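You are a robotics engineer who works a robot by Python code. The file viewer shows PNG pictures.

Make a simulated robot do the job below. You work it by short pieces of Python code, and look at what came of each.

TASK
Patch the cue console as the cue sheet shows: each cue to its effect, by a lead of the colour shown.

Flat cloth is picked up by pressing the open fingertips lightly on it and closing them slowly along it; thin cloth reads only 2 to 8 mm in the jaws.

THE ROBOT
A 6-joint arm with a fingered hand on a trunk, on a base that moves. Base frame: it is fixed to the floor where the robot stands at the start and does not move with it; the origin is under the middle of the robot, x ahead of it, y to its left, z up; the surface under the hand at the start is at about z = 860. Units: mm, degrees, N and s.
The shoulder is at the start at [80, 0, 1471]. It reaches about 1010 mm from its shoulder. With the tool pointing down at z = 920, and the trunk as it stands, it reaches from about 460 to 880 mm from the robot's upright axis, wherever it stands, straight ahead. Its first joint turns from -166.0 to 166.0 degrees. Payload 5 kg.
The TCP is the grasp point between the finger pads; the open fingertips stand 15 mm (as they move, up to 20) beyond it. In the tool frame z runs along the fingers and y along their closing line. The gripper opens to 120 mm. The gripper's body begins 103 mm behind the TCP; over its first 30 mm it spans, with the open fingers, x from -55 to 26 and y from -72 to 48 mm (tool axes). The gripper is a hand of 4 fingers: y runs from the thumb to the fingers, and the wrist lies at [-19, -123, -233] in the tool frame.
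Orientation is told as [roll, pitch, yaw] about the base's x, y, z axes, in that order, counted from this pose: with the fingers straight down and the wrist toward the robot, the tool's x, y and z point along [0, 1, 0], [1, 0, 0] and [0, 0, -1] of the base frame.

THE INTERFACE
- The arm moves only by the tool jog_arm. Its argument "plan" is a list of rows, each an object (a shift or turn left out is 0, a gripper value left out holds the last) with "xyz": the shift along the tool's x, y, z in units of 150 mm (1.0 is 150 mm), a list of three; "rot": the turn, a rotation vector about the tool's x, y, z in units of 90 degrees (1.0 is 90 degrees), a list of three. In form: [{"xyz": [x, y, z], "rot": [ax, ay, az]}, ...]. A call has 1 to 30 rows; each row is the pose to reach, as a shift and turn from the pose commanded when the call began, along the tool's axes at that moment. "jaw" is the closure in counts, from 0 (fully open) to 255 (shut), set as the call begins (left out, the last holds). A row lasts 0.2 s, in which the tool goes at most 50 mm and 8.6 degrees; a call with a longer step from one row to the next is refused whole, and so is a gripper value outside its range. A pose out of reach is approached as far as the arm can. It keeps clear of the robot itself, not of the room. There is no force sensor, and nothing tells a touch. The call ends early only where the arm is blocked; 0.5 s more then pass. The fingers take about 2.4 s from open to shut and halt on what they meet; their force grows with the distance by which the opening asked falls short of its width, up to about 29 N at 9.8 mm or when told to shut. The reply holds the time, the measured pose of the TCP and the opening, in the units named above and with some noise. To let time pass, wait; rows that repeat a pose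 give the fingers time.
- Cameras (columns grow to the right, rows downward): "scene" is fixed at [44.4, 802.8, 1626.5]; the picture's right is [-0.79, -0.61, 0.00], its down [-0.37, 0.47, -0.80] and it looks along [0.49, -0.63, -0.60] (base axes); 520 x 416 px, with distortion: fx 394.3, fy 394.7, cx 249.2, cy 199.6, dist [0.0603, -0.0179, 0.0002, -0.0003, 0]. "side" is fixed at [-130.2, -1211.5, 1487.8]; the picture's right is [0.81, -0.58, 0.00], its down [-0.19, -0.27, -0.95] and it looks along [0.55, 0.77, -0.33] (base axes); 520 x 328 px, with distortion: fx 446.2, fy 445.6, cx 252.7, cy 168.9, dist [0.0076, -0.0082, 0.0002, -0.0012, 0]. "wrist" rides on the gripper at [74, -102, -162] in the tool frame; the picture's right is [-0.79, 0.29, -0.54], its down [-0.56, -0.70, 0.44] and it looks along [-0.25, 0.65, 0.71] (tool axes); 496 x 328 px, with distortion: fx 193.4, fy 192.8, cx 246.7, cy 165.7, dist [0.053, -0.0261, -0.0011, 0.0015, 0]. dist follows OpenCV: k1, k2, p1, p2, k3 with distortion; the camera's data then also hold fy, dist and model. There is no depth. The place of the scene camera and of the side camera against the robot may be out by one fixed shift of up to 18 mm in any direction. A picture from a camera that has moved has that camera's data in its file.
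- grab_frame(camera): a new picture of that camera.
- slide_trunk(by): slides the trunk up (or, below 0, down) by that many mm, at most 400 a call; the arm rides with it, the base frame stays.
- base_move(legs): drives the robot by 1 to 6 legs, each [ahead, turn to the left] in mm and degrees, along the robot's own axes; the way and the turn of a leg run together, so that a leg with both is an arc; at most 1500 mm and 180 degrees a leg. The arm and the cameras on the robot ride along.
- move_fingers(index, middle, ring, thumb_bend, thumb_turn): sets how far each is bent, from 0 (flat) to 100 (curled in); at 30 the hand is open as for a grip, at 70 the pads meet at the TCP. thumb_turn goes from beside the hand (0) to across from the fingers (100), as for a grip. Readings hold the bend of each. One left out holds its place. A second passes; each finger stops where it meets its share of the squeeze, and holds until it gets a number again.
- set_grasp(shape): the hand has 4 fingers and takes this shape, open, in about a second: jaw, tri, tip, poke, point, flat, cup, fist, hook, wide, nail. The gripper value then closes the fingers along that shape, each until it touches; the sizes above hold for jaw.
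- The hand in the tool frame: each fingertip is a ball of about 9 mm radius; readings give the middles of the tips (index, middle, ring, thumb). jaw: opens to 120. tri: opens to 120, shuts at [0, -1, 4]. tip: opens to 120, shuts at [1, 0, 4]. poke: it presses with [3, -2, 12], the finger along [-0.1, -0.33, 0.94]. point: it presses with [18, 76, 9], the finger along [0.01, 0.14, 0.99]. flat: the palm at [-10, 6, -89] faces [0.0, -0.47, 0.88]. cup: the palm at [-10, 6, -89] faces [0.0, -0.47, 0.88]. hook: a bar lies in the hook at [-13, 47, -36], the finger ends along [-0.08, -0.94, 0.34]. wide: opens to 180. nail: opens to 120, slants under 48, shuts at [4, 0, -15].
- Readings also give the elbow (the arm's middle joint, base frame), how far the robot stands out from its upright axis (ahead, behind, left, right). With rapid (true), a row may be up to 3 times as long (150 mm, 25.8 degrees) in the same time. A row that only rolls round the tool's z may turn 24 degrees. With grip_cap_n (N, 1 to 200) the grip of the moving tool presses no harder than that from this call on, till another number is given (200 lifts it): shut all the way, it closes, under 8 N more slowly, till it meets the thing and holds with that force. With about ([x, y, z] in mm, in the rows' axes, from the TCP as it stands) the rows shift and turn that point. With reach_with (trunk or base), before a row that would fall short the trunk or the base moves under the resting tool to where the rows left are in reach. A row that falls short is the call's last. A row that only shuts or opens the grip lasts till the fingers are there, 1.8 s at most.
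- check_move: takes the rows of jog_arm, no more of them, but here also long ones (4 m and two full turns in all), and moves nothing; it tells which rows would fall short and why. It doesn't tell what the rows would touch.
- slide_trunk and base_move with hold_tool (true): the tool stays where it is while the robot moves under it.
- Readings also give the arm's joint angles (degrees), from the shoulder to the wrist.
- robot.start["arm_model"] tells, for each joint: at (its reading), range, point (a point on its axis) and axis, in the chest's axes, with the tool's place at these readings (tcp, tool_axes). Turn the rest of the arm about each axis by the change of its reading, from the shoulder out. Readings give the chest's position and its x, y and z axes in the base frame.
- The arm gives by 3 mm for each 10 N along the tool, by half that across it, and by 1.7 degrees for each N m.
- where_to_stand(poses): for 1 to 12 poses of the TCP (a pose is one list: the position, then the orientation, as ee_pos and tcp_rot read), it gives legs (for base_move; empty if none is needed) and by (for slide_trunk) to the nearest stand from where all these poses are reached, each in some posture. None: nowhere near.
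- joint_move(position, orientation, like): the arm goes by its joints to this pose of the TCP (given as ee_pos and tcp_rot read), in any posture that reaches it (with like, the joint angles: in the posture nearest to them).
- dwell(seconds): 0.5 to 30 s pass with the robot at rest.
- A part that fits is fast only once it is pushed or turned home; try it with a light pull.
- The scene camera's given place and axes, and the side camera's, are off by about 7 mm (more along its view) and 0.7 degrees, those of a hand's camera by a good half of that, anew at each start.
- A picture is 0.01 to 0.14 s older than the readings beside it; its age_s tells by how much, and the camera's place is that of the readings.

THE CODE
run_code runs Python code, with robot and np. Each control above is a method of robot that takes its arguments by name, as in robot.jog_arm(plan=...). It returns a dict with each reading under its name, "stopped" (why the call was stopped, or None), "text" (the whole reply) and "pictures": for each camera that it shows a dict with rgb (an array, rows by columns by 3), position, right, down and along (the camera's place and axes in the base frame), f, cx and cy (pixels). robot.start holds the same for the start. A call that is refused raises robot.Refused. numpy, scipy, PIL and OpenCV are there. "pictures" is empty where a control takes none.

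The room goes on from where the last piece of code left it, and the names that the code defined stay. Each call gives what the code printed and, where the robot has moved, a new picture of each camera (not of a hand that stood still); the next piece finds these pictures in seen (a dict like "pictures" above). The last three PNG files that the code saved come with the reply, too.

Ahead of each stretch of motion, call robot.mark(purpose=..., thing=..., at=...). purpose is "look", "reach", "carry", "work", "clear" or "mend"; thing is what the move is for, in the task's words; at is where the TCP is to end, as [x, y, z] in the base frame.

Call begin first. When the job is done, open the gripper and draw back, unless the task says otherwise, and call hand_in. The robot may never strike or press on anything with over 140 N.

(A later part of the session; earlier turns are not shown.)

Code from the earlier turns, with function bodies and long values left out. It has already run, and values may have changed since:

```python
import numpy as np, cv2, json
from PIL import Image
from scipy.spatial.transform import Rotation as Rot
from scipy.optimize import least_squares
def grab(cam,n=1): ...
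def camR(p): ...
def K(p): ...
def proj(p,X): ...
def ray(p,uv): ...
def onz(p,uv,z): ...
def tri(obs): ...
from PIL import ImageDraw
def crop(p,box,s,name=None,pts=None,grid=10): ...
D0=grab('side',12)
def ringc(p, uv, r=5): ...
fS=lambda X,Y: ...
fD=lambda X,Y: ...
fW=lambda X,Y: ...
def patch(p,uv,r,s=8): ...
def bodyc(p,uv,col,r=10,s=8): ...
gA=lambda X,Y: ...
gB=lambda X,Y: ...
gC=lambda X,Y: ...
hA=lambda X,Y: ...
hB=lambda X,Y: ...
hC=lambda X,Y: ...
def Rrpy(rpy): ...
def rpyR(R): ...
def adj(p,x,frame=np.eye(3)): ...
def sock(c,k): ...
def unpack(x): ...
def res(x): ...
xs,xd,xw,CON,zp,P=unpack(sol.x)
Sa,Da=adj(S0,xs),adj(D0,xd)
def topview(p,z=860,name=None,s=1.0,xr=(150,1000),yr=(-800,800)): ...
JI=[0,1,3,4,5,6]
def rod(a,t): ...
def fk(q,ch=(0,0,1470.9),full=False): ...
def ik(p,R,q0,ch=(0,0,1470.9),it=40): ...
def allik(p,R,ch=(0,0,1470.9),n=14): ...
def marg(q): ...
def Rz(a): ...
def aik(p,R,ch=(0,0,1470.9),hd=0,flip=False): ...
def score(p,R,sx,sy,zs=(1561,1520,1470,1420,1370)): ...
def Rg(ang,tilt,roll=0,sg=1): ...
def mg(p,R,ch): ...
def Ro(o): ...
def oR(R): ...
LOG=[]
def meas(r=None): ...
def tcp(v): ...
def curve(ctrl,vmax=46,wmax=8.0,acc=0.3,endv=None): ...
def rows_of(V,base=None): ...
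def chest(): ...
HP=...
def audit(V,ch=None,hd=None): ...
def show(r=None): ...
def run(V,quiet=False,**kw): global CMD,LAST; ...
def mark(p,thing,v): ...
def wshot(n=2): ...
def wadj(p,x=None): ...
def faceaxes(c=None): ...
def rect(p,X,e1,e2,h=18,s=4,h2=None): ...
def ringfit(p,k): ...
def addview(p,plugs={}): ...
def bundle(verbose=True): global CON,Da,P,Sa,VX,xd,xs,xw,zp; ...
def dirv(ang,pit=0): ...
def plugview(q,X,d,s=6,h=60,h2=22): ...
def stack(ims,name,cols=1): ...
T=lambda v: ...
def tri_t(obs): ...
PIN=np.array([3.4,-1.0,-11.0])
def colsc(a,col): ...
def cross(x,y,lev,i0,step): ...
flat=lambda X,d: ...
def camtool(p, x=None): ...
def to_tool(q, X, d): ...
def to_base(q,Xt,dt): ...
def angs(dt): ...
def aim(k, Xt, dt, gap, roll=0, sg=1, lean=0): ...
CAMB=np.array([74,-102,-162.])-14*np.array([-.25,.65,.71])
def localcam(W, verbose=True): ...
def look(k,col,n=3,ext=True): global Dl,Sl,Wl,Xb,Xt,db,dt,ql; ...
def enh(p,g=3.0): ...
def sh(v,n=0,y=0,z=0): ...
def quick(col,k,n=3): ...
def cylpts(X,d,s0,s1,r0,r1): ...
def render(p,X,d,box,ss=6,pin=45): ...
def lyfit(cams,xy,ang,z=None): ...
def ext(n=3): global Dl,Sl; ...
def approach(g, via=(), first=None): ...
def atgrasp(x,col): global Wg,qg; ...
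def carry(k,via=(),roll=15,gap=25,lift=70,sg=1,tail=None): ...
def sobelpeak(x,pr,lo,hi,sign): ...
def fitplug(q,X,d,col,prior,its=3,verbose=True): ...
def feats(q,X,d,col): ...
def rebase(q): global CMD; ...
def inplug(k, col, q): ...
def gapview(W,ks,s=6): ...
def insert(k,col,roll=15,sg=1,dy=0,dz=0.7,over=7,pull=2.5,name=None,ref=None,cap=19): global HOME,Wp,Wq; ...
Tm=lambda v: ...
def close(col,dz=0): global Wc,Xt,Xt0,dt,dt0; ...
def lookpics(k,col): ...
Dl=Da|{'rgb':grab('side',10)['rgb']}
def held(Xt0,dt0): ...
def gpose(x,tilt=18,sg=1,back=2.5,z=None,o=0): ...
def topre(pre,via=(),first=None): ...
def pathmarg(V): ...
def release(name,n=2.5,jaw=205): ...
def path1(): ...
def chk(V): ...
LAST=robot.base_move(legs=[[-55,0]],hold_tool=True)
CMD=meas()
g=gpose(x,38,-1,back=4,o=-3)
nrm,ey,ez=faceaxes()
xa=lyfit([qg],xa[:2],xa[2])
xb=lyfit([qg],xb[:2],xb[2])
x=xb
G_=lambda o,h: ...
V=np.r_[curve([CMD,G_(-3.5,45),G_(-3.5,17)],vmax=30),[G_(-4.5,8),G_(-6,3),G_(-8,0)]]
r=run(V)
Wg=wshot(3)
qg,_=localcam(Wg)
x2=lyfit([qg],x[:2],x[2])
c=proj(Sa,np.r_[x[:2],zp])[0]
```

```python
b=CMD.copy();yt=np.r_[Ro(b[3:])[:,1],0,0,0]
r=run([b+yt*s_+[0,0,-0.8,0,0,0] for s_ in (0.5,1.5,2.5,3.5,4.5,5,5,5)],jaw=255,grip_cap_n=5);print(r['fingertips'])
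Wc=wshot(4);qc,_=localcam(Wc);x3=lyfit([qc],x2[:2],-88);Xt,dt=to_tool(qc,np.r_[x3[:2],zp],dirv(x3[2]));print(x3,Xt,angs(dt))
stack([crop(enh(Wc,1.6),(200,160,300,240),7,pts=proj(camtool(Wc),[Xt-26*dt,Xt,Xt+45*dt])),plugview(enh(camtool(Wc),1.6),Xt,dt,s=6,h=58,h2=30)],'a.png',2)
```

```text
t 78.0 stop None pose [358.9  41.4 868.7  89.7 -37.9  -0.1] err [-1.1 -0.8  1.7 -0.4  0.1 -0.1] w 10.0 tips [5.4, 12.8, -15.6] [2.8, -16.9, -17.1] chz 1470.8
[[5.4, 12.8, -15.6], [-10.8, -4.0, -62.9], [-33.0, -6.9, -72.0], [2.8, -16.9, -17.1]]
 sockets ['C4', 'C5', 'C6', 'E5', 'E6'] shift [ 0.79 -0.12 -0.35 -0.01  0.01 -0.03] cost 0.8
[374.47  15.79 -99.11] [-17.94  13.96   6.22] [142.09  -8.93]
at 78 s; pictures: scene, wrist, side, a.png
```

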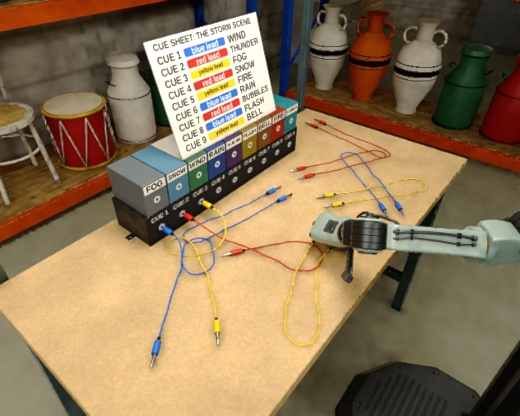

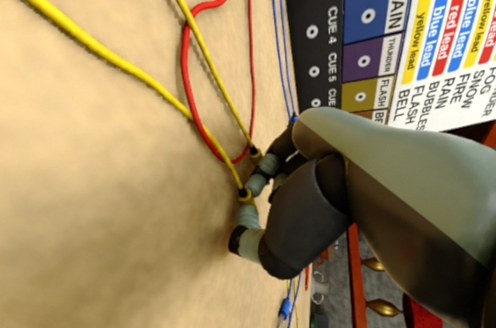

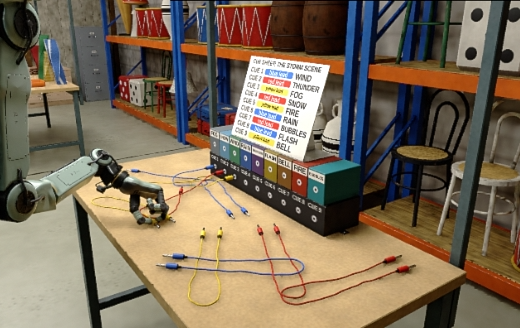

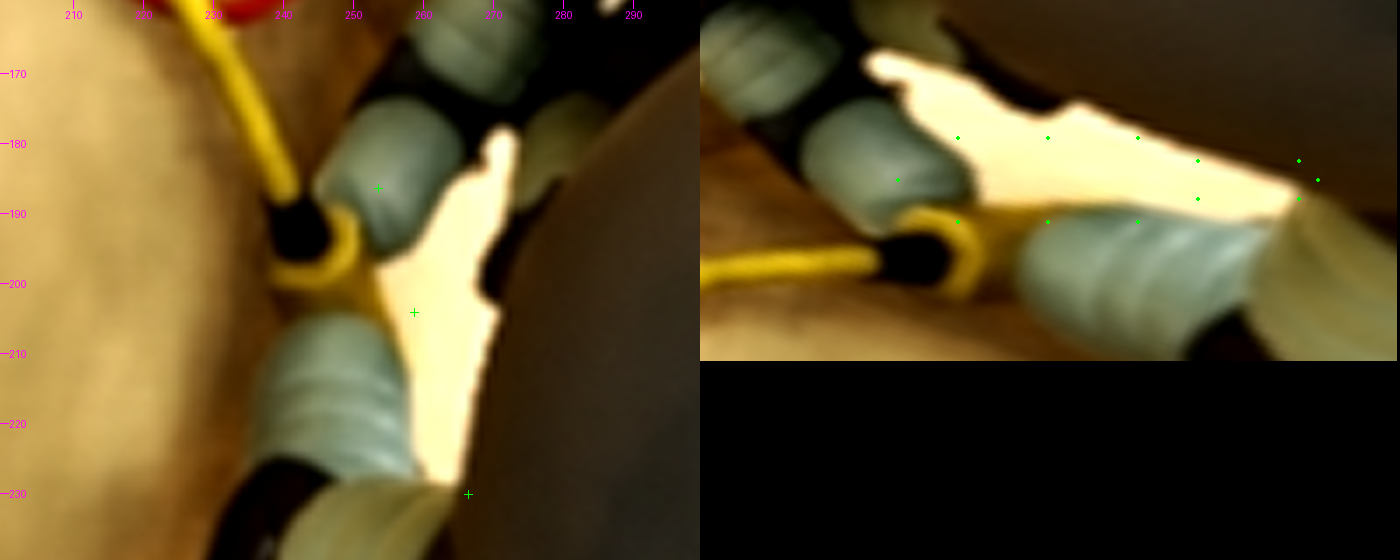

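```python
Xt=np.array([0.4,-3,-7.1]);dt=np.array([-.788,0.0,.616]);dt/=np.linalg.norm(dt)
V,pi=carry('C5',[[470,30,975,135,-38,5]],roll=12,sg=-1);print(audit(V),chk(V))
mark('carry','yellow lead plug to CUE 5',pi)
r=run(V,grip_cap_n=7);print(r['fingertips'])
Wl=wshot(4);ql,_=localcam(Wl);ext(6);Xb,db=to_base(ql,Xt,dt)
stack([plugview(enh(ql,1.3),Xb,db,s=7,h=85,h2=20),plugview(enh(Dl,2),Xb,db,s=7,h=85,h2=20),plugview(enh(Sl,1.5),Xb,db,s=7,h=85,h2=20)],'a.png')
```

```text
rows 17 margin 21 elbowbend 77 maxstep 14 elbow z 1062 gap 55 qend [   7.   21.   77.   32.  -70. -116.] every row is in reach
t 79.5 stop None pose [380.4  40.1 931.2  99.1 -38.1   1.1] err [-286.9   24.2   26.6  -79.8   -0.1  -10.9] w 9.1 tips [5.5, 12.9, -15.4] [2.8, -16.9, -17.1] chz 1470.8
[[5.5, 12.9, -15.4], [-11.1, -3.0, -65.9], [-32.9, -5.6, -74.8], [2.8, -16.9, -17.1]]
 sockets ['C4', 'C5', 'E4', 'E5'] shift [-0.11  0.21 -0.1  -0.01  0.01  0.01] cost 0.3
at 80 s; pictures: scene, wrist, side, a.png
```

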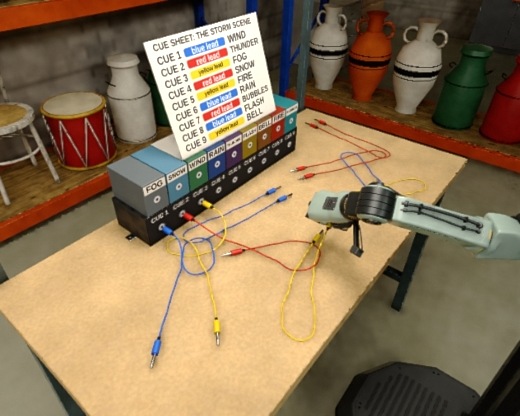

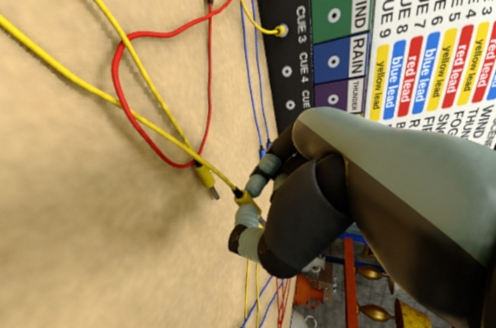

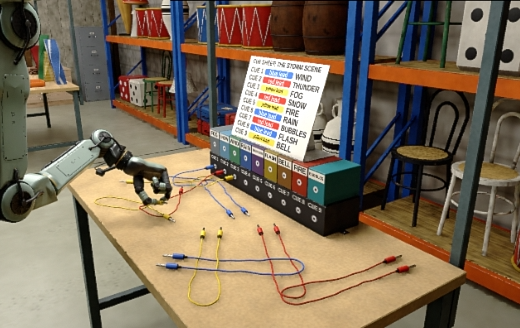

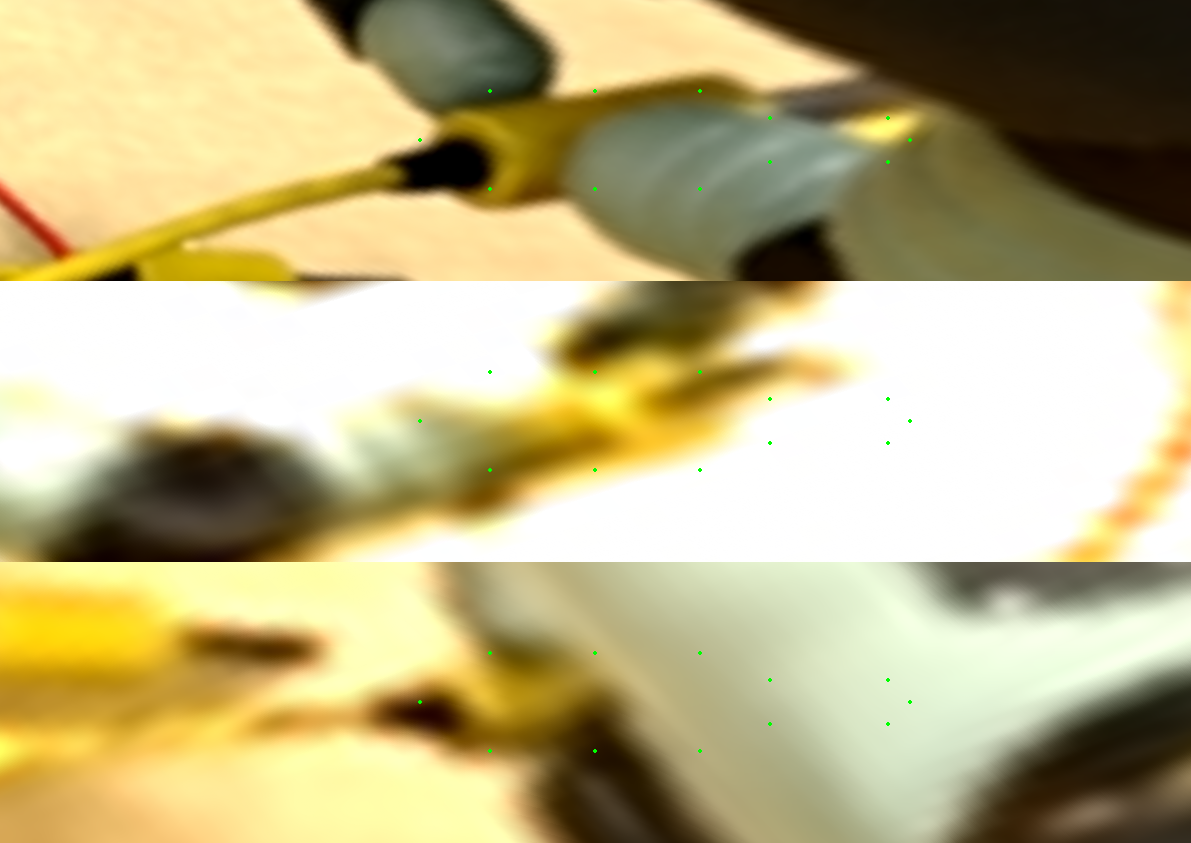

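```python
print([l for l in LAST['text'].split('\n') if 'reach' in l or 'elbow' in l or 'joint ang' in l])
CMD=meas();rebase(ql)
def wire(p,X,d,box,s,g=1.4):
    im=crop(enh(p,g),box,s);dr=ImageDraw.Draw(im);x0,y0=int(round(box[0])),int(round(box[1]))
    f=lambda uv:[((u-x0+0.5)*s-0.5,(v-y0+0.5)*s-0.5) for u,v in uv]
    for a in [(-16.3,15.7,7,7),(-26,-16.3,2.4,4.2),(15.7,45,3.1,3.1)]:
        uv=proj(p,cylpts(X,d,*a));h=cv2.convexHull(uv.astype(np.float32))[:,0];dr.line(f(np.r_[h,h[:1]]),fill=(0,255,255))
    uv=proj(p,cylpts(X,d,-16.3,0,7,7)[:16]);dr.line(f(np.r_[uv,uv[:1]]),fill=(0,255,255))
    return im
def wires(Xt,dt,name='a.png'):
    Xb,db=to_base(ql,Xt,dt);c=proj(Sa,Xb+12*db)[0];e=proj(Da,Xb+12*db)[0]
    stack([wire(ql,Xb,db,(225,180,280,235),9),wire(Sl,Xb,db,(c[0]-19,c[1]-19,c[0]+19,c[1]+19),13,1.15),wire(Dl,Xb,db,(e[0]-19,e[1]-19,e[0]+19,e[1]+19),13,1.15)],name,3)
dirt=lambda t,yw:np.array([-np.cos(np.radians(t))*np.cos(np.radians(yw)),np.sin(np.radians(yw)),np.sin(np.radians(t))*np.cos(np.radians(yw))])
Xt=np.array([-0.3,-3,-8.3]);dt=dirt(26,0);wires(Xt,dt)
```

```text
['joint angles: [-32.2, -16.5, 0.0, 122.0, -43.9, -80.5, 7.2]', 'elbow: [-40.1, -41.4, 1071.4]', "out of reach, approached as far as the arm can: row 5 (row 5: the arm would meet the robot's body; short by 16.0 mm and 5.0 degrees)"]
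 rebase [ 0.3  1.7 -0.2]
at 80 s; pictures: a.png
```

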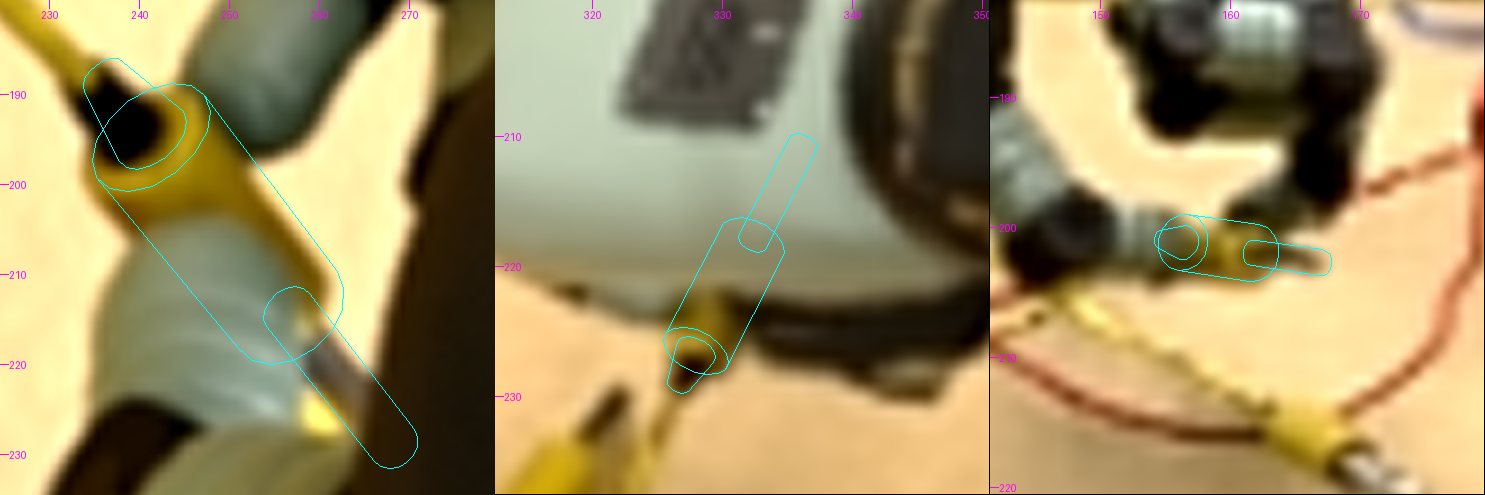

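```python
def audit(V,ch=None,hd=None):
    if ch is None: ch,hd=chest()
    Q=[aik(tcp(v),Ro(v[3:]),ch,hd) for v in V]
    if any(q is None for q in Q): return 'OUT OF REACH at rows %s'%[i for i,q in enumerate(Q) if q is None]
    Q=np.array(Q);E=np.array([fk(q,(0,0,ch[2]),True)[2][2] for q in Q])
    H=np.concatenate([tcp(v)+HP@Ro(v[3:]).T for v in V])
    H=H[(H[:,1]<385)&(H[:,1]>-360)];gap=(742+0.02*H[:,1]+np.where(H[:,2]>1080,13+(H[:,2]-1060)*0.3,0)-H[:,0]).min() if len(H) else 999
    return 'rows %d margin %.0f bend %.0f step %.0f elbow x %.0f (>15) z %.0f gap %.0f qend %s'%(len(V),min(marg(q) for q in Q),Q[:,2].min(),np.abs(np.diff(Q,axis=0)).max() if len(Q)>1 else 0,E[:,0].min(),E[:,2].min(),gap,Q[-1].round(0))
def aim(k,Xt,dt,gap,roll=0,sg=1,lean=0):
    nrm,ey,ez=faceaxes();want=dirv(CON[4],-lean)
    R0_=Ro(np.array([CON[4]+(0 if sg>0 else 180),sg*20.,0]))
    R=Rot.align_vectors([want],[R0_@dt])[0].as_matrix()@R0_
    R=Rot.from_rotvec(want*np.radians(roll)).as_matrix()@R
    t=sock(CON,k)-nrm*gap-want*45-R@Xt
    return np.r_[t+R@PIN,oR(R)]
Xt=np.array([0.3,-3.3,-9.]);dt=dirt(25,0)
pi=aim('C5',Xt,dt,25,-10,-1)
V=curve([CMD,CMD+[60,-5,8,4,0,0],[530,25,945,150,-30,6],sh(pi,-50,0,14),pi],vmax=38);print(audit(V))
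mark('carry','yellow lead plug to CUE 5',pi)
r=run(V,grip_cap_n=9);print(r['fingertips'])
Wl=wshot(4);ql,_=localcam(Wl);ext(6);wires(Xt,dt)
```

```text
rows 14 margin 26 bend 68 step 13 elbow x 19 (>15) z 1062 gap 42 qend [   7.   29.   68.   30.  -79. -107.]
t 82.9 stop None pose [667.7  11.6 906.8 178.6 -25.1   9.7] err [-0.8 -4.4  2.8 -0.3 -0.1 -0.3] w 8.2 tips [5.5, 12.9, -15.4] [2.5, -16.5, -16.1] chz 1470.8
[[5.5, 12.9, -15.4], [-10.5, -2.4, -68.8], [-32.7, -4.8, -77.8], [2.5, -16.5, -16.1]]
 sockets ['E1', 'E2'] shift [-0.26 -0.17  0.65  0.01  0.01  0.03] cost 0.5
at 83 s; pictures: scene, wrist, side, a.png
```

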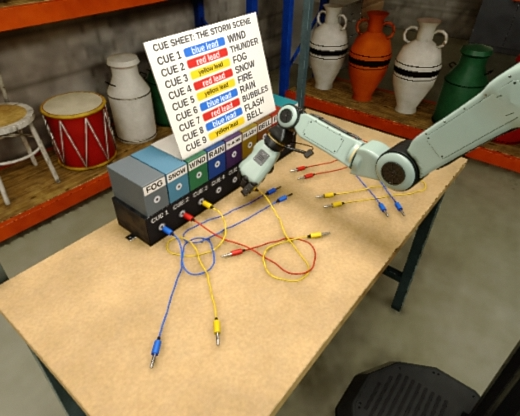

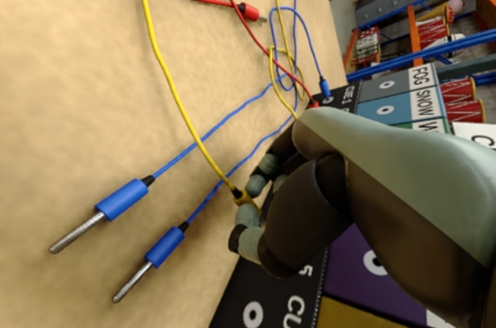

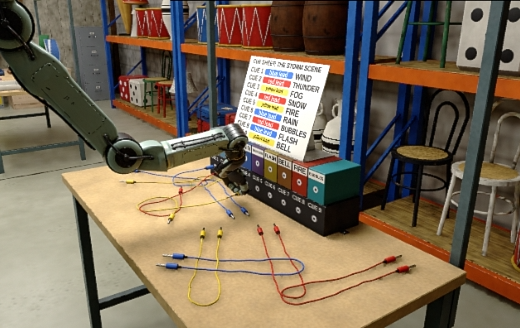

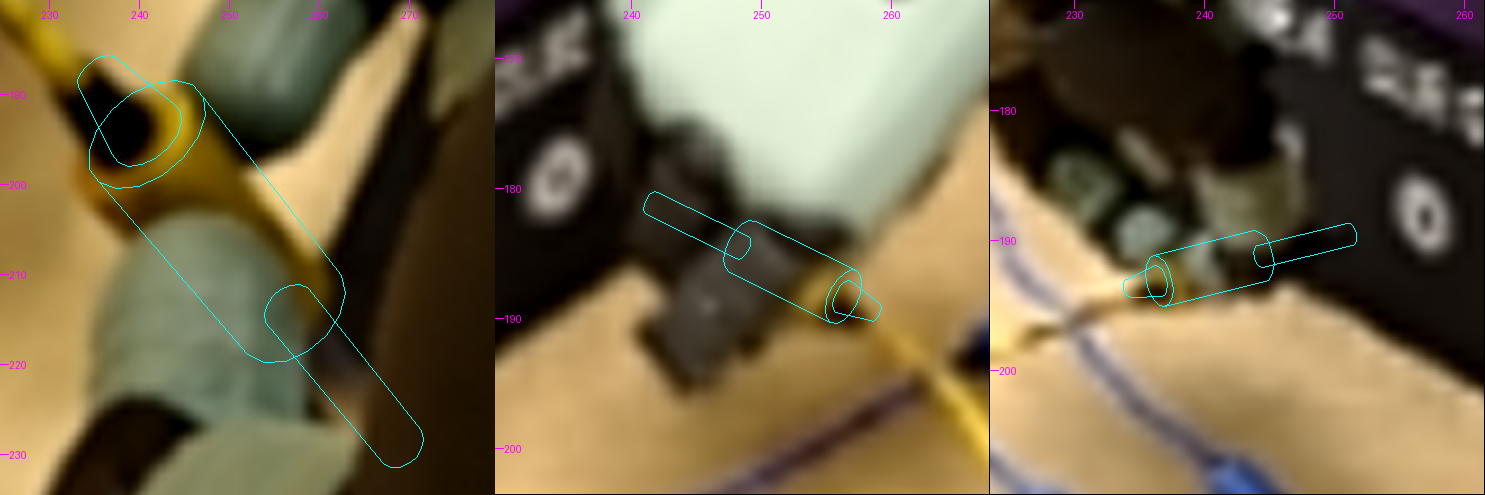

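```python
Wl=wshot(10);ql,_=localcam(Wl);Dl=Da|{'rgb':grab('side',16)['rgb']};Xb,db=to_base(ql,Xt,dt)
gam=lambda p,g=0.55:p|{'rgb':255*(np.clip(p['rgb'],0,255)/255)**g}
a=crop(gam(ql),(228,183,272,231),16,grid=5)
b=wire(gam(Dl,0.45),Xb,db,(230,180,264,200),22,1.5);c=crop(Dl|{'rgb':np.clip(128+(Dl['rgb']-D0['rgb'])*5,0,255)},(230,180,264,196),20,pts=proj(Da,[Xb+45*db,Xb+25*db]))
o=Image.new('RGB',(1460,770));o.paste(a,(0,0));o.paste(b,(710,0));o.paste(c,(710,445));o.save('a.png')
e=Xb+45*db-sock(CON,'C5');print(e@nrm,e@ey,e@ez,(to_base(ql,PIN,nrm)[0]-CMD[:3]))
```

```text
sockets ['E1', 'E2'] shift [-0.26 -0.17  0.65  0.01  0.01  0.03] cost 0.5
-27.17824625622405 -4.197093524554525 1.7629416543567231 [-2.25 -4.    1.72]
at 83 s; pictures: a.png
```

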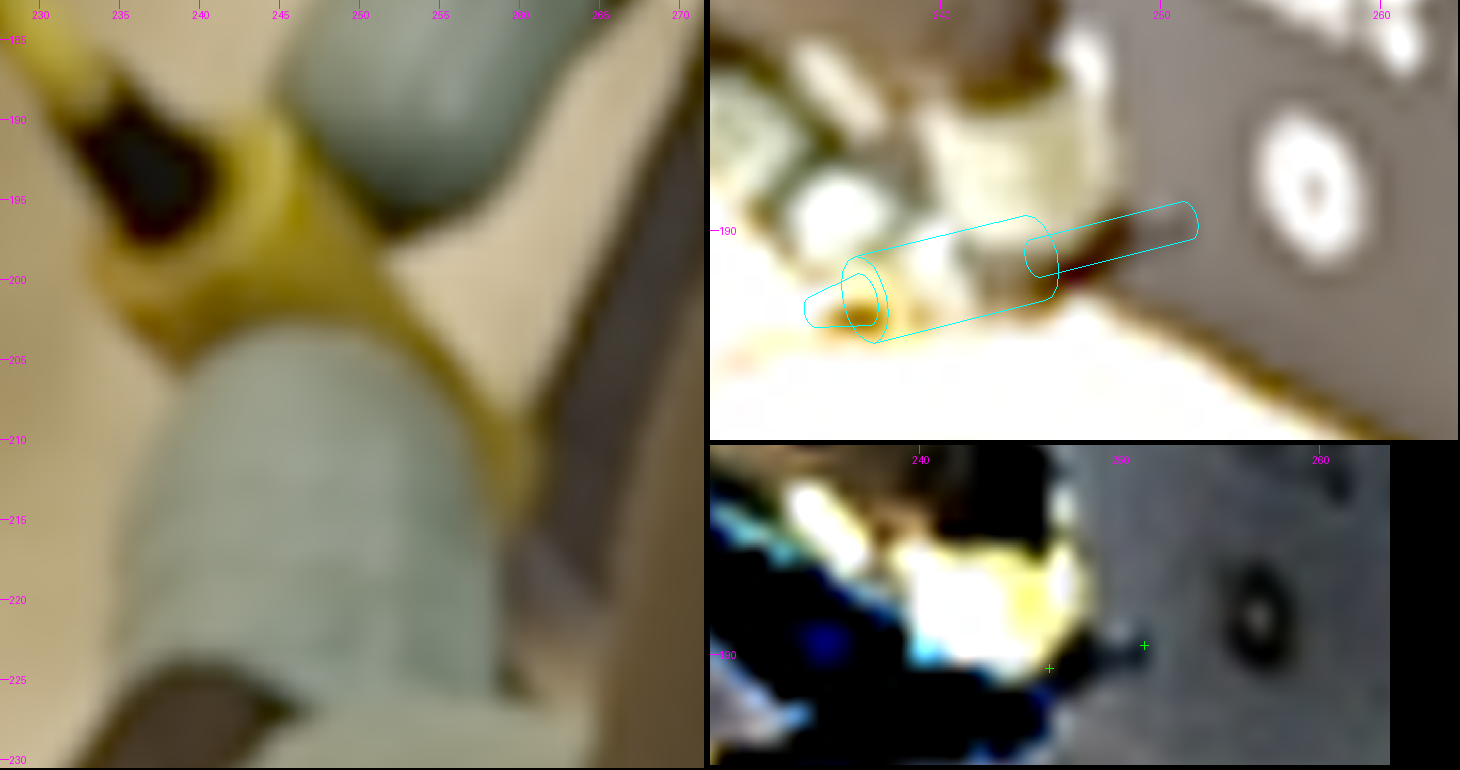

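```python
def linedist(p,uv,X,d):
    r_=ray(p,uv);n=np.cross(r_,d);n/=np.linalg.norm(n,axis=1,keepdims=True);return n@(X-p['position'])
def manfit(Xt,dt,edges,pts,ym,axis=()):
    # edges: (cam,uv,radius); pts: (cam,uv,s,sigma_px); axis: (cam,uv,sigma_mm)
    def res(x):
        X=x[:3];d=dirt(x[3],x[4]);Xb,db=to_base(ql,X,d);r=[]
        for c,uv,rad in edges: r.append((abs(linedist(c,uv,Xb,db)[0])-rad)/0.25)
        for c,uv,s_,sg in pts: r+=list((proj(c,Xb+s_*db)[0]-uv)/sg)
        for c,uv,sg in axis: r.append(linedist(c,uv,Xb,db)[0]/sg)
        s0=(np.array([3.8,0,-15.8])-X)@d;r+=[((X+s0*d)[1]-ym)/0.6,x[4]/4]
        return np.array(r)
    s_=least_squares(res,np.r_[Xt,np.degrees(np.arctan2(dt[2],-dt[0])),np.degrees(np.arcsin(dt[1]))],loss='soft_l1')
    x=s_.x;print(' fit',x,'sd',np.sqrt(np.diag(np.linalg.inv(s_.jac.T@s_.jac))),'res',s_.fun.round(1));return x[:3],dirt(x[3],x[4])
E_=[(ql,uv,7.1) for uv in[(251.3,198.6),(255.3,203.8),(259.3,208.8),(233.5,201),(236,203.8),(238.3,205.8)]]
Xt,dt=manfit(Xt,dt,E_,[(ql,(233.9,189.2),-26,0.5),(Dl,(251.2,189.5),44.5,0.35),(Dl,(235.8,193.9),-20,0.5)],-2.7,[(Dl,(250,189.7),0.7)])
Xb,db=to_base(ql,Xt,dt);e=Xb+45*db-sock(CON,'C5');print(e@nrm,e@ey,e@ez);wires(Xt,dt)
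```

```text
fit [-0.52 -3.75 -6.18 21.84 -2.07] sd [0.87 0.94 1.35 1.54 1.57] res [ 0.1 -0.6 -0.7  0.4  0.3 -1.1 -0.6 -0.1  1.9 -0.   0.8  0.5  1.7 -1.3 -0.5]
-25.351267881221503 -6.196672342379961 2.3800535050215785
at 83 s; pictures: a.png
```

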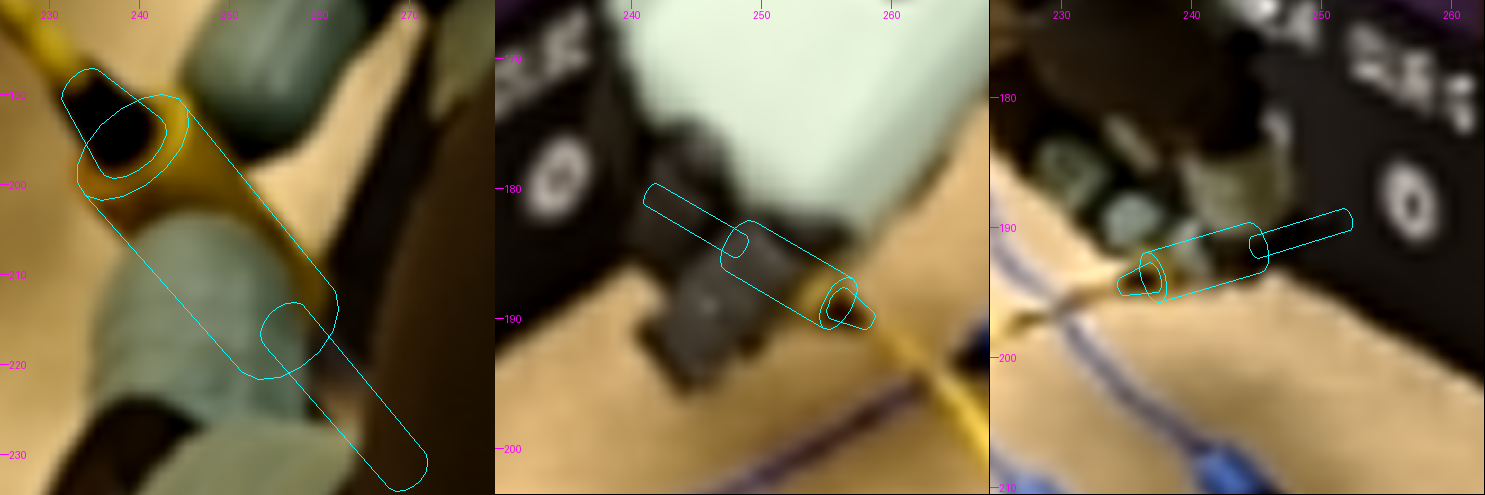

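```python
bx=(252,205,272,230)
p1=ql|{'rgb':np.clip(ql['rgb']*4.5,0,255)}
Xb,db=to_base(ql,Xt,dt)
stack([crop(p1,bx,28,grid=2),wire(p1,Xb,db,bx,28,1.0)],'a.png',2)
```

```text
at 83 s; pictures: a.png
```

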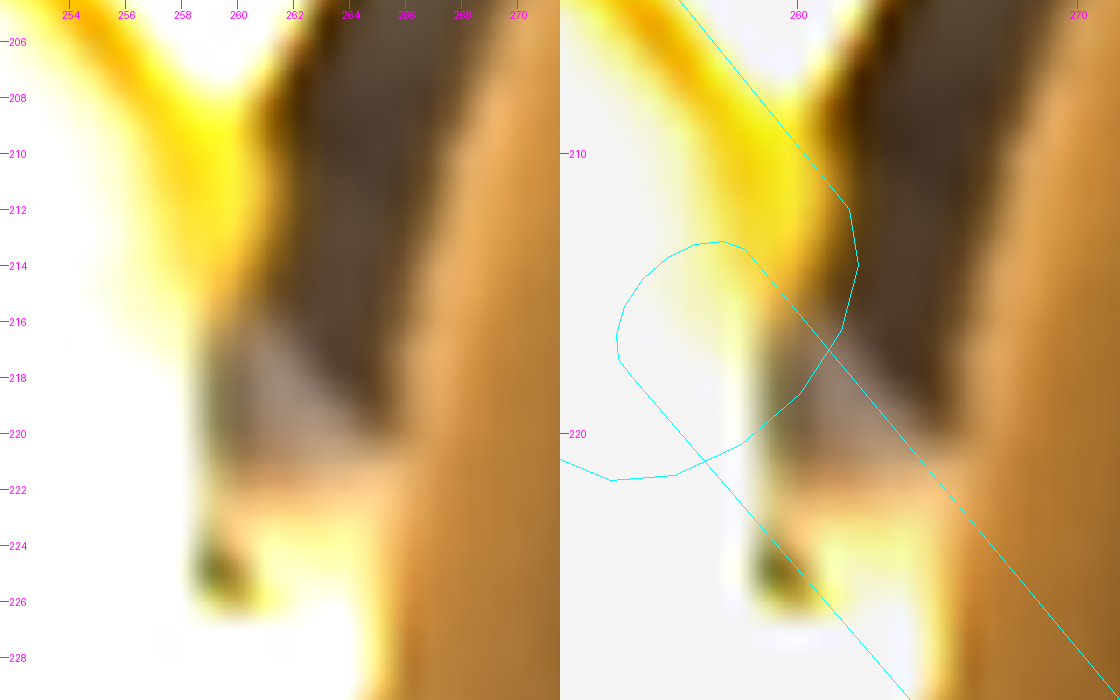

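```python
E_=[(ql,uv,7.1) for uv in[(251.3,198.6),(255.3,203.8),(259.3,208.8),(233.5,201),(236,203.8),(238.3,205.8)]]+[(ql,uv,3.2) for uv in[(262.3,216.8),(265,220.2),(260.3,224.6)]]
Xt,dt=manfit(Xt,dt,E_,[(ql,(233.9,189.2),-24,0.6),(Dl,(251.2,189.5),44.5,0.35),(Dl,(235.8,193.9),-20,0.6)],-2.7,[(Dl,(250,189.7),0.7)])
Xb,db=to_base(ql,Xt,dt);e=Xb+45*db-sock(CON,'C5');print(e@nrm,e@ey,e@ez);wires(Xt,dt)
# ring knuckle in the scene picture: its foremost outline
ring=np.array([[-38,22,-42],[-13,28,-40],[3,-48,-20.]]);print([round(float((to_base(ql,p_,nrm)[0]-sock(CON,'C5'))@nrm),1) for p_ in ring])
crop(gam(Sl,0.6),(228,165,268,200),16,'b.png',pts=proj(Sa,[to_base(ql,p_,nrm)[0] for p_ in ring]))
```

```text
fit [ 0.86 -3.14 -6.29 20.62 -1.75] sd [0.73 0.55 0.86 1.31 1.16] res [-0.1 -1.4 -2.2  0.   0.3 -0.9  1.4  0.6  0.7 -0.9  0.3  0.6 -0.3  0.   1.   0.8 -0.4 -0.4]
-26.694892302333443 -5.2735379298909475 2.698185251531072
[-51.4, -73.1, -79.4]
at 83 s; pictures: a.png, b.png
```

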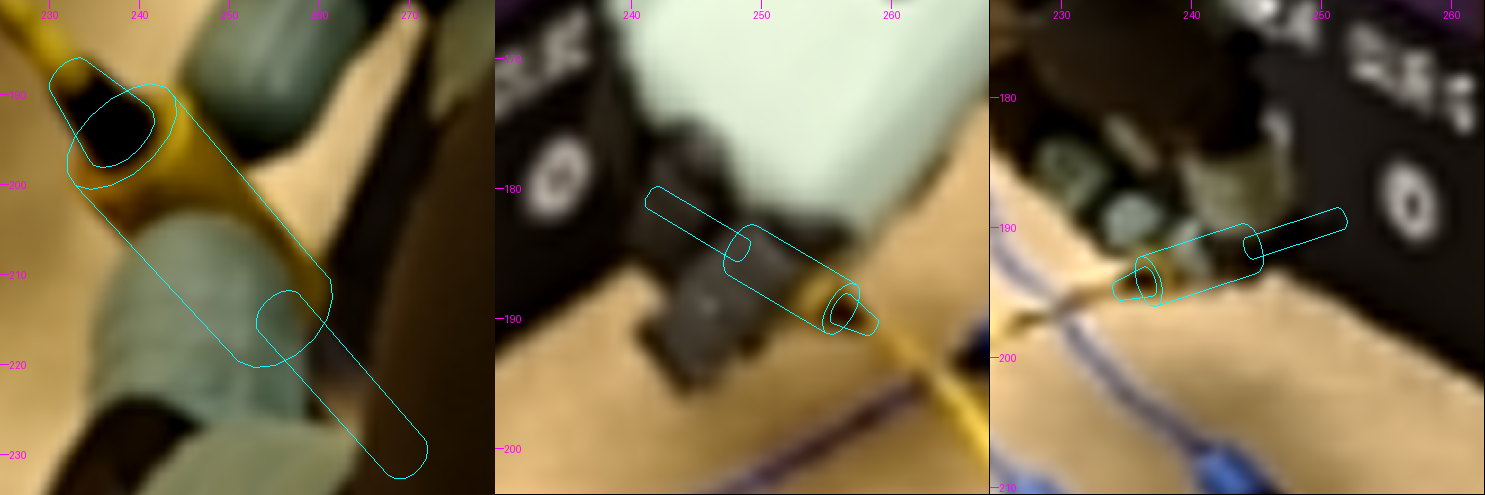

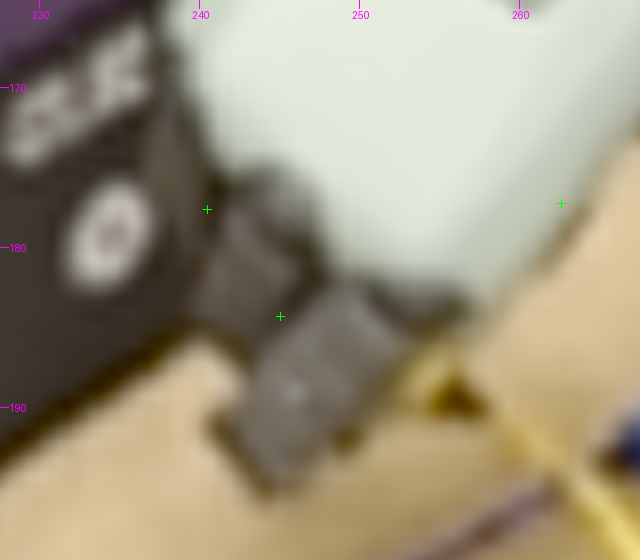

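```python
rebase(ql);CMD[3:]+=[-0.25,-0.05,-0.2]
at=lambda gap:aim('C5',Xt,dt,gap,-10,-1)
V=[at(g_) for g_ in (18,10,5,1,-2,-5,-8)];V[0]=(V[0]*2+sh(CMD,8))/3;print(audit(V))
mark('work','yellow lead plug into CUE 5',at(-17.5))
r=run(V);print(r['fingertips'])
Wl0=Wl;Wl=wshot(6);ql,_=localcam(Wl);ext(6);wires(Xt,dt);Xb,db=to_base(ql,Xt,dt);e=Xb+45*db-sock(CON,'C5');print(e@nrm,e@ey,e@ez)
```

```text
rebase [-2.3 -4.   1.7]
rows 7 margin 34 bend 52 step 4 elbow x 327 (>15) z 1146 gap 7 qend [   6.   38.   52.   30.  -78. -108.]
t 84.8 stop None pose [703.   17.3 904.7 180.8 -20.4   9.9] err [ 2.   1.6 -2.3  0.2 -0.1 -0.1] w 1.6 tips [6.0, 6.8, -15.1] [2.9, -11.3, -17.6] chz 1470.8
[[6.0, 6.8, -15.1], [-12.2, -5.5, -59.7], [-32.6, -7.4, -70.0], [2.9, -11.3, -17.6]]
 sockets ['E1', 'E2'] shift [ 0.65  0.18  0.61 -0.01  0.01 -0.01] cost 0.9
9.444706283661704 2.6386280555223625 -2.7687171614691124
at 85 s; pictures: scene, wrist, side, a.png
```

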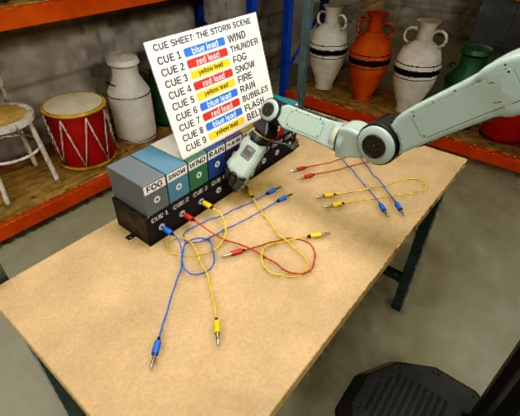

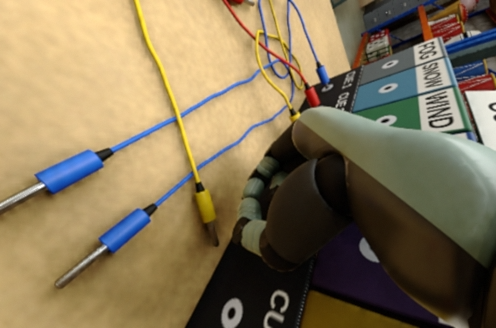

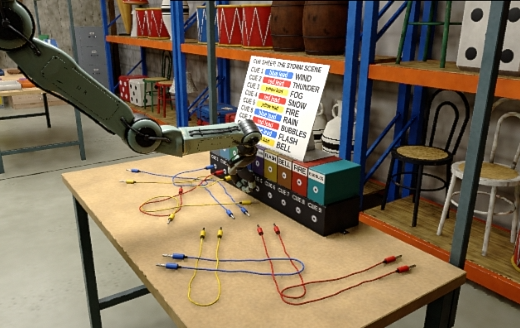

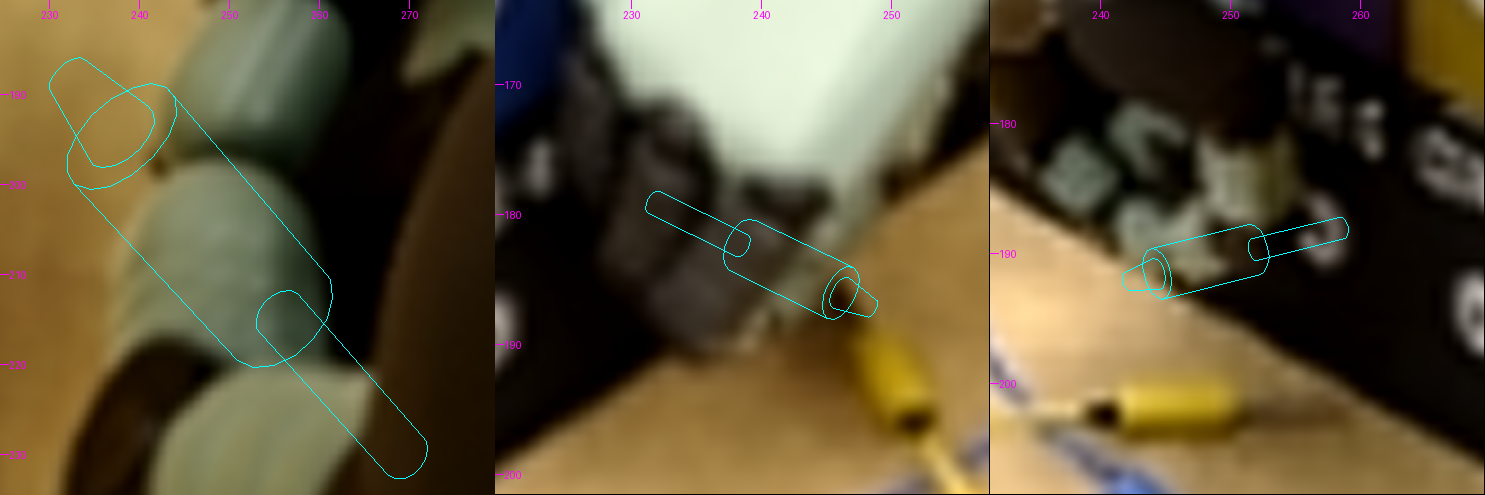

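```python
X0=onz(ql,(206,207),zp)[0];X1=onz(ql,(215,245),zp)[0];a0=np.degrees(np.arctan2(*(X1-X0)[1::-1]));print(X0,a0)
x=lyfit([ql,Sl,Dl],X0[:2],a0);print(x,'centre to face',(sock(CON,'C5')-np.r_[x[:2],0])@nrm)
topview(Sl,zp-4,'a.png',s=1.6,xr=(300,760),yr=(-280,480))
for a,t in((x[2],18),(x[2]+8,20),(x[2]+12,20)):
    g=gpose(np.r_[x[:2],a],t,1);cb=tcp(g)+Ro(g[3:])@CAMB;print(a,t,cb,'cam body to face %.0f'%((sock(CON,'C5')-cb)@nrm),audit([g]))
for c_,l in LOG[-12:]:
    qq=aik(tcp(c_),Ro(c_[3:]),np.array(l['chest position']))
    if qq is not None: print((np.array(l['joint angles'])[JI]-qq).round(2),(meas(l)-c_).round(1))
```

```text
[688.44  -1.47 867.17] -34.204854667390784
[686.21   0.02 -29.43] centre to face 55.592694350579144
-29.43231630151131 18 [ 756.2    86.94 1042.56] cam body to face -13 OUT OF REACH at rows [0]
-21.43231630151131 20 [ 737.69   98.09 1043.18] cam body to face 6 rows 1 margin 21 bend 23 step 0 elbow x 394 (>15) z 1221 gap 9 qend [-14.  47.  23. -41. -82. 142.]
-17.43231630151131 20 [ 730.72  101.44 1043.18] cam body to face 13 rows 1 margin 31 bend 33 step 0 elbow x 372 (>15) z 1193 gap 16 qend [-14.  42.  33. -41. -83. 136.]
[-0.27  0.37 -0.31 -0.36  0.04  0.38] [ 0.9  2.1 -0.1 -0.1  0.  -0.2]
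[-0.34  0.16  0.01 -0.52 -0.07  0.47] [ 1.1  3.4  0.9 -0.1  0.  -0.2]
[-0.08 -0.08  0.26  0.11 -0.14  0.11] [ 0.1 -1.2  0.7 -0.2  0.   0.1]
[-0.15 -0.69  1.7   0.11 -1.29 -0.31] [-3.8  1.9  0.4  0.  -0.2 -0.1]
[ 0.01  0.58 -0.85 -0.03  0.27 -0.05] [ 2.7  0.5  1.4  0.1  0.1 -0. ]
[-0.24  0.95 -1.68  0.07  0.59  0.34] [ 0.7  5.3  2.7  0.2  0.1 -0. ]
[ 2.93  3.87  9.72  2.86 -6.91 -7.56] [16.4 14.3 63.  -2.5  4.6  0.1]
[-0.12  0.02  0.09 -0.07 -0.37  0.22] [-1.3 -2.1  1.2 -0.3 -0.1 -0.2]
[-0.09  0.06  0.16 -0.08 -0.39  0.16] [-1.1 -0.8  1.7 -0.4  0.1 -0.1]
[-39.09 -37.57  44.93 -76.28 -10.01 123.  ] [-286.9   24.2   26.6  -79.8   -0.1  -10.9]
[ 0.48  0.04  0.19  0.42 -0.24 -0.04] [-0.8 -4.4  2.8 -0.3 -0.1 -0.3]
[-0.21  0.87 -1.95  0.04  0.95 -0.51] [ 2.   1.6 -2.3  0.2 -0.1 -0.1]
at 85 s; pictures: a.png
```

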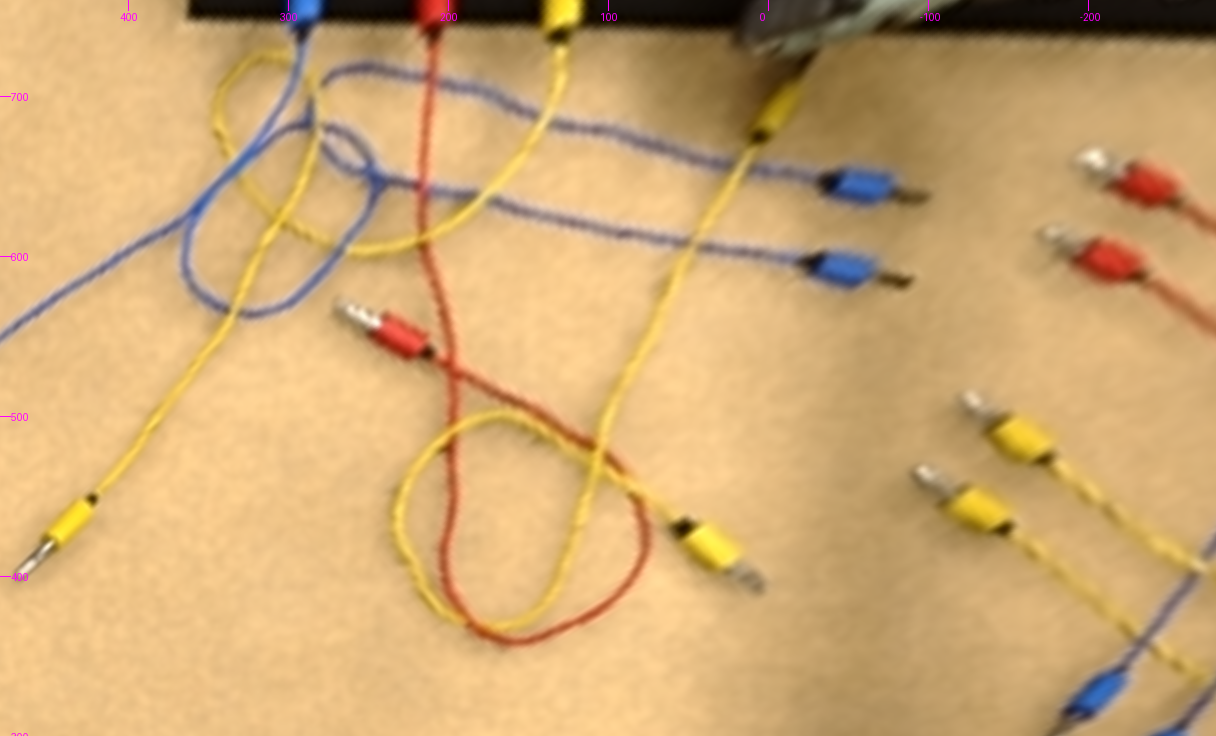

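```python
CMD[:3]+=[1.7,2.0,-2.5]
x=lyfit([ql],x[:2],x[2]);print(x)
g=gpose(np.r_[x[:2],x[2]+5],20,-1,back=2.5,z=866.6,o=-1.5);print(g)
V=np.r_[curve([CMD,sh(CMD,-18,-2,2),g+[0,0,32,0,0,0],g+[0,0,17,0,0,0]],vmax=20,wmax=6),[g+[0,0,h,0,0,0] for h in(9,3,0)]];print(audit(V))
mark('mend','fallen yellow lead plug',g)
r=run(V,jaw=205);print(r['fingertips'])
Wl=wshot(4);ql,_=localcam(Wl);ext(3);Xt,dt=to_tool(ql,np.r_[x[:2],zp],dirv(x[2]));print(Xt,angs(dt),(to_base(ql,PIN,nrm)[0]-CMD[:3]).round(1));wires(Xt,dt)
```

```text
[686.3   -0.03 -30.14]
[683.4   -0.33 866.6  154.86 -20.     0.  ]
rows 10 margin 37 bend 54 step 5 elbow x 299 (>15) z 1127 gap 11 qend [  9.  28.  61.  34. -64. -89.]
t 87.4 stop None pose [684.9  -3.5 867.8 155.  -19.8   0.2] err [ 1.5 -3.1  1.2  0.1  0.2  0.2] w 24.4 tips [4.5, 21.7, -14.4] [2.8, -22.1, -17.0] chz 1470.8
[[4.5, 21.7, -14.4], [-11.9, -4.6, -55.8], [-33.8, -8.0, -65.3], [2.8, -22.1, -17.0]]
 sockets ['C6', 'E3', 'E4'] shift [ 0.64  0.75  1.1  -0.04  0.05  0.  ] cost 1.4
[  1.79  -0.04 -10.95] [160.16  -5.21] [1.1 0.1 0.1]
at 87 s; pictures: scene, wrist, side, a.png
```

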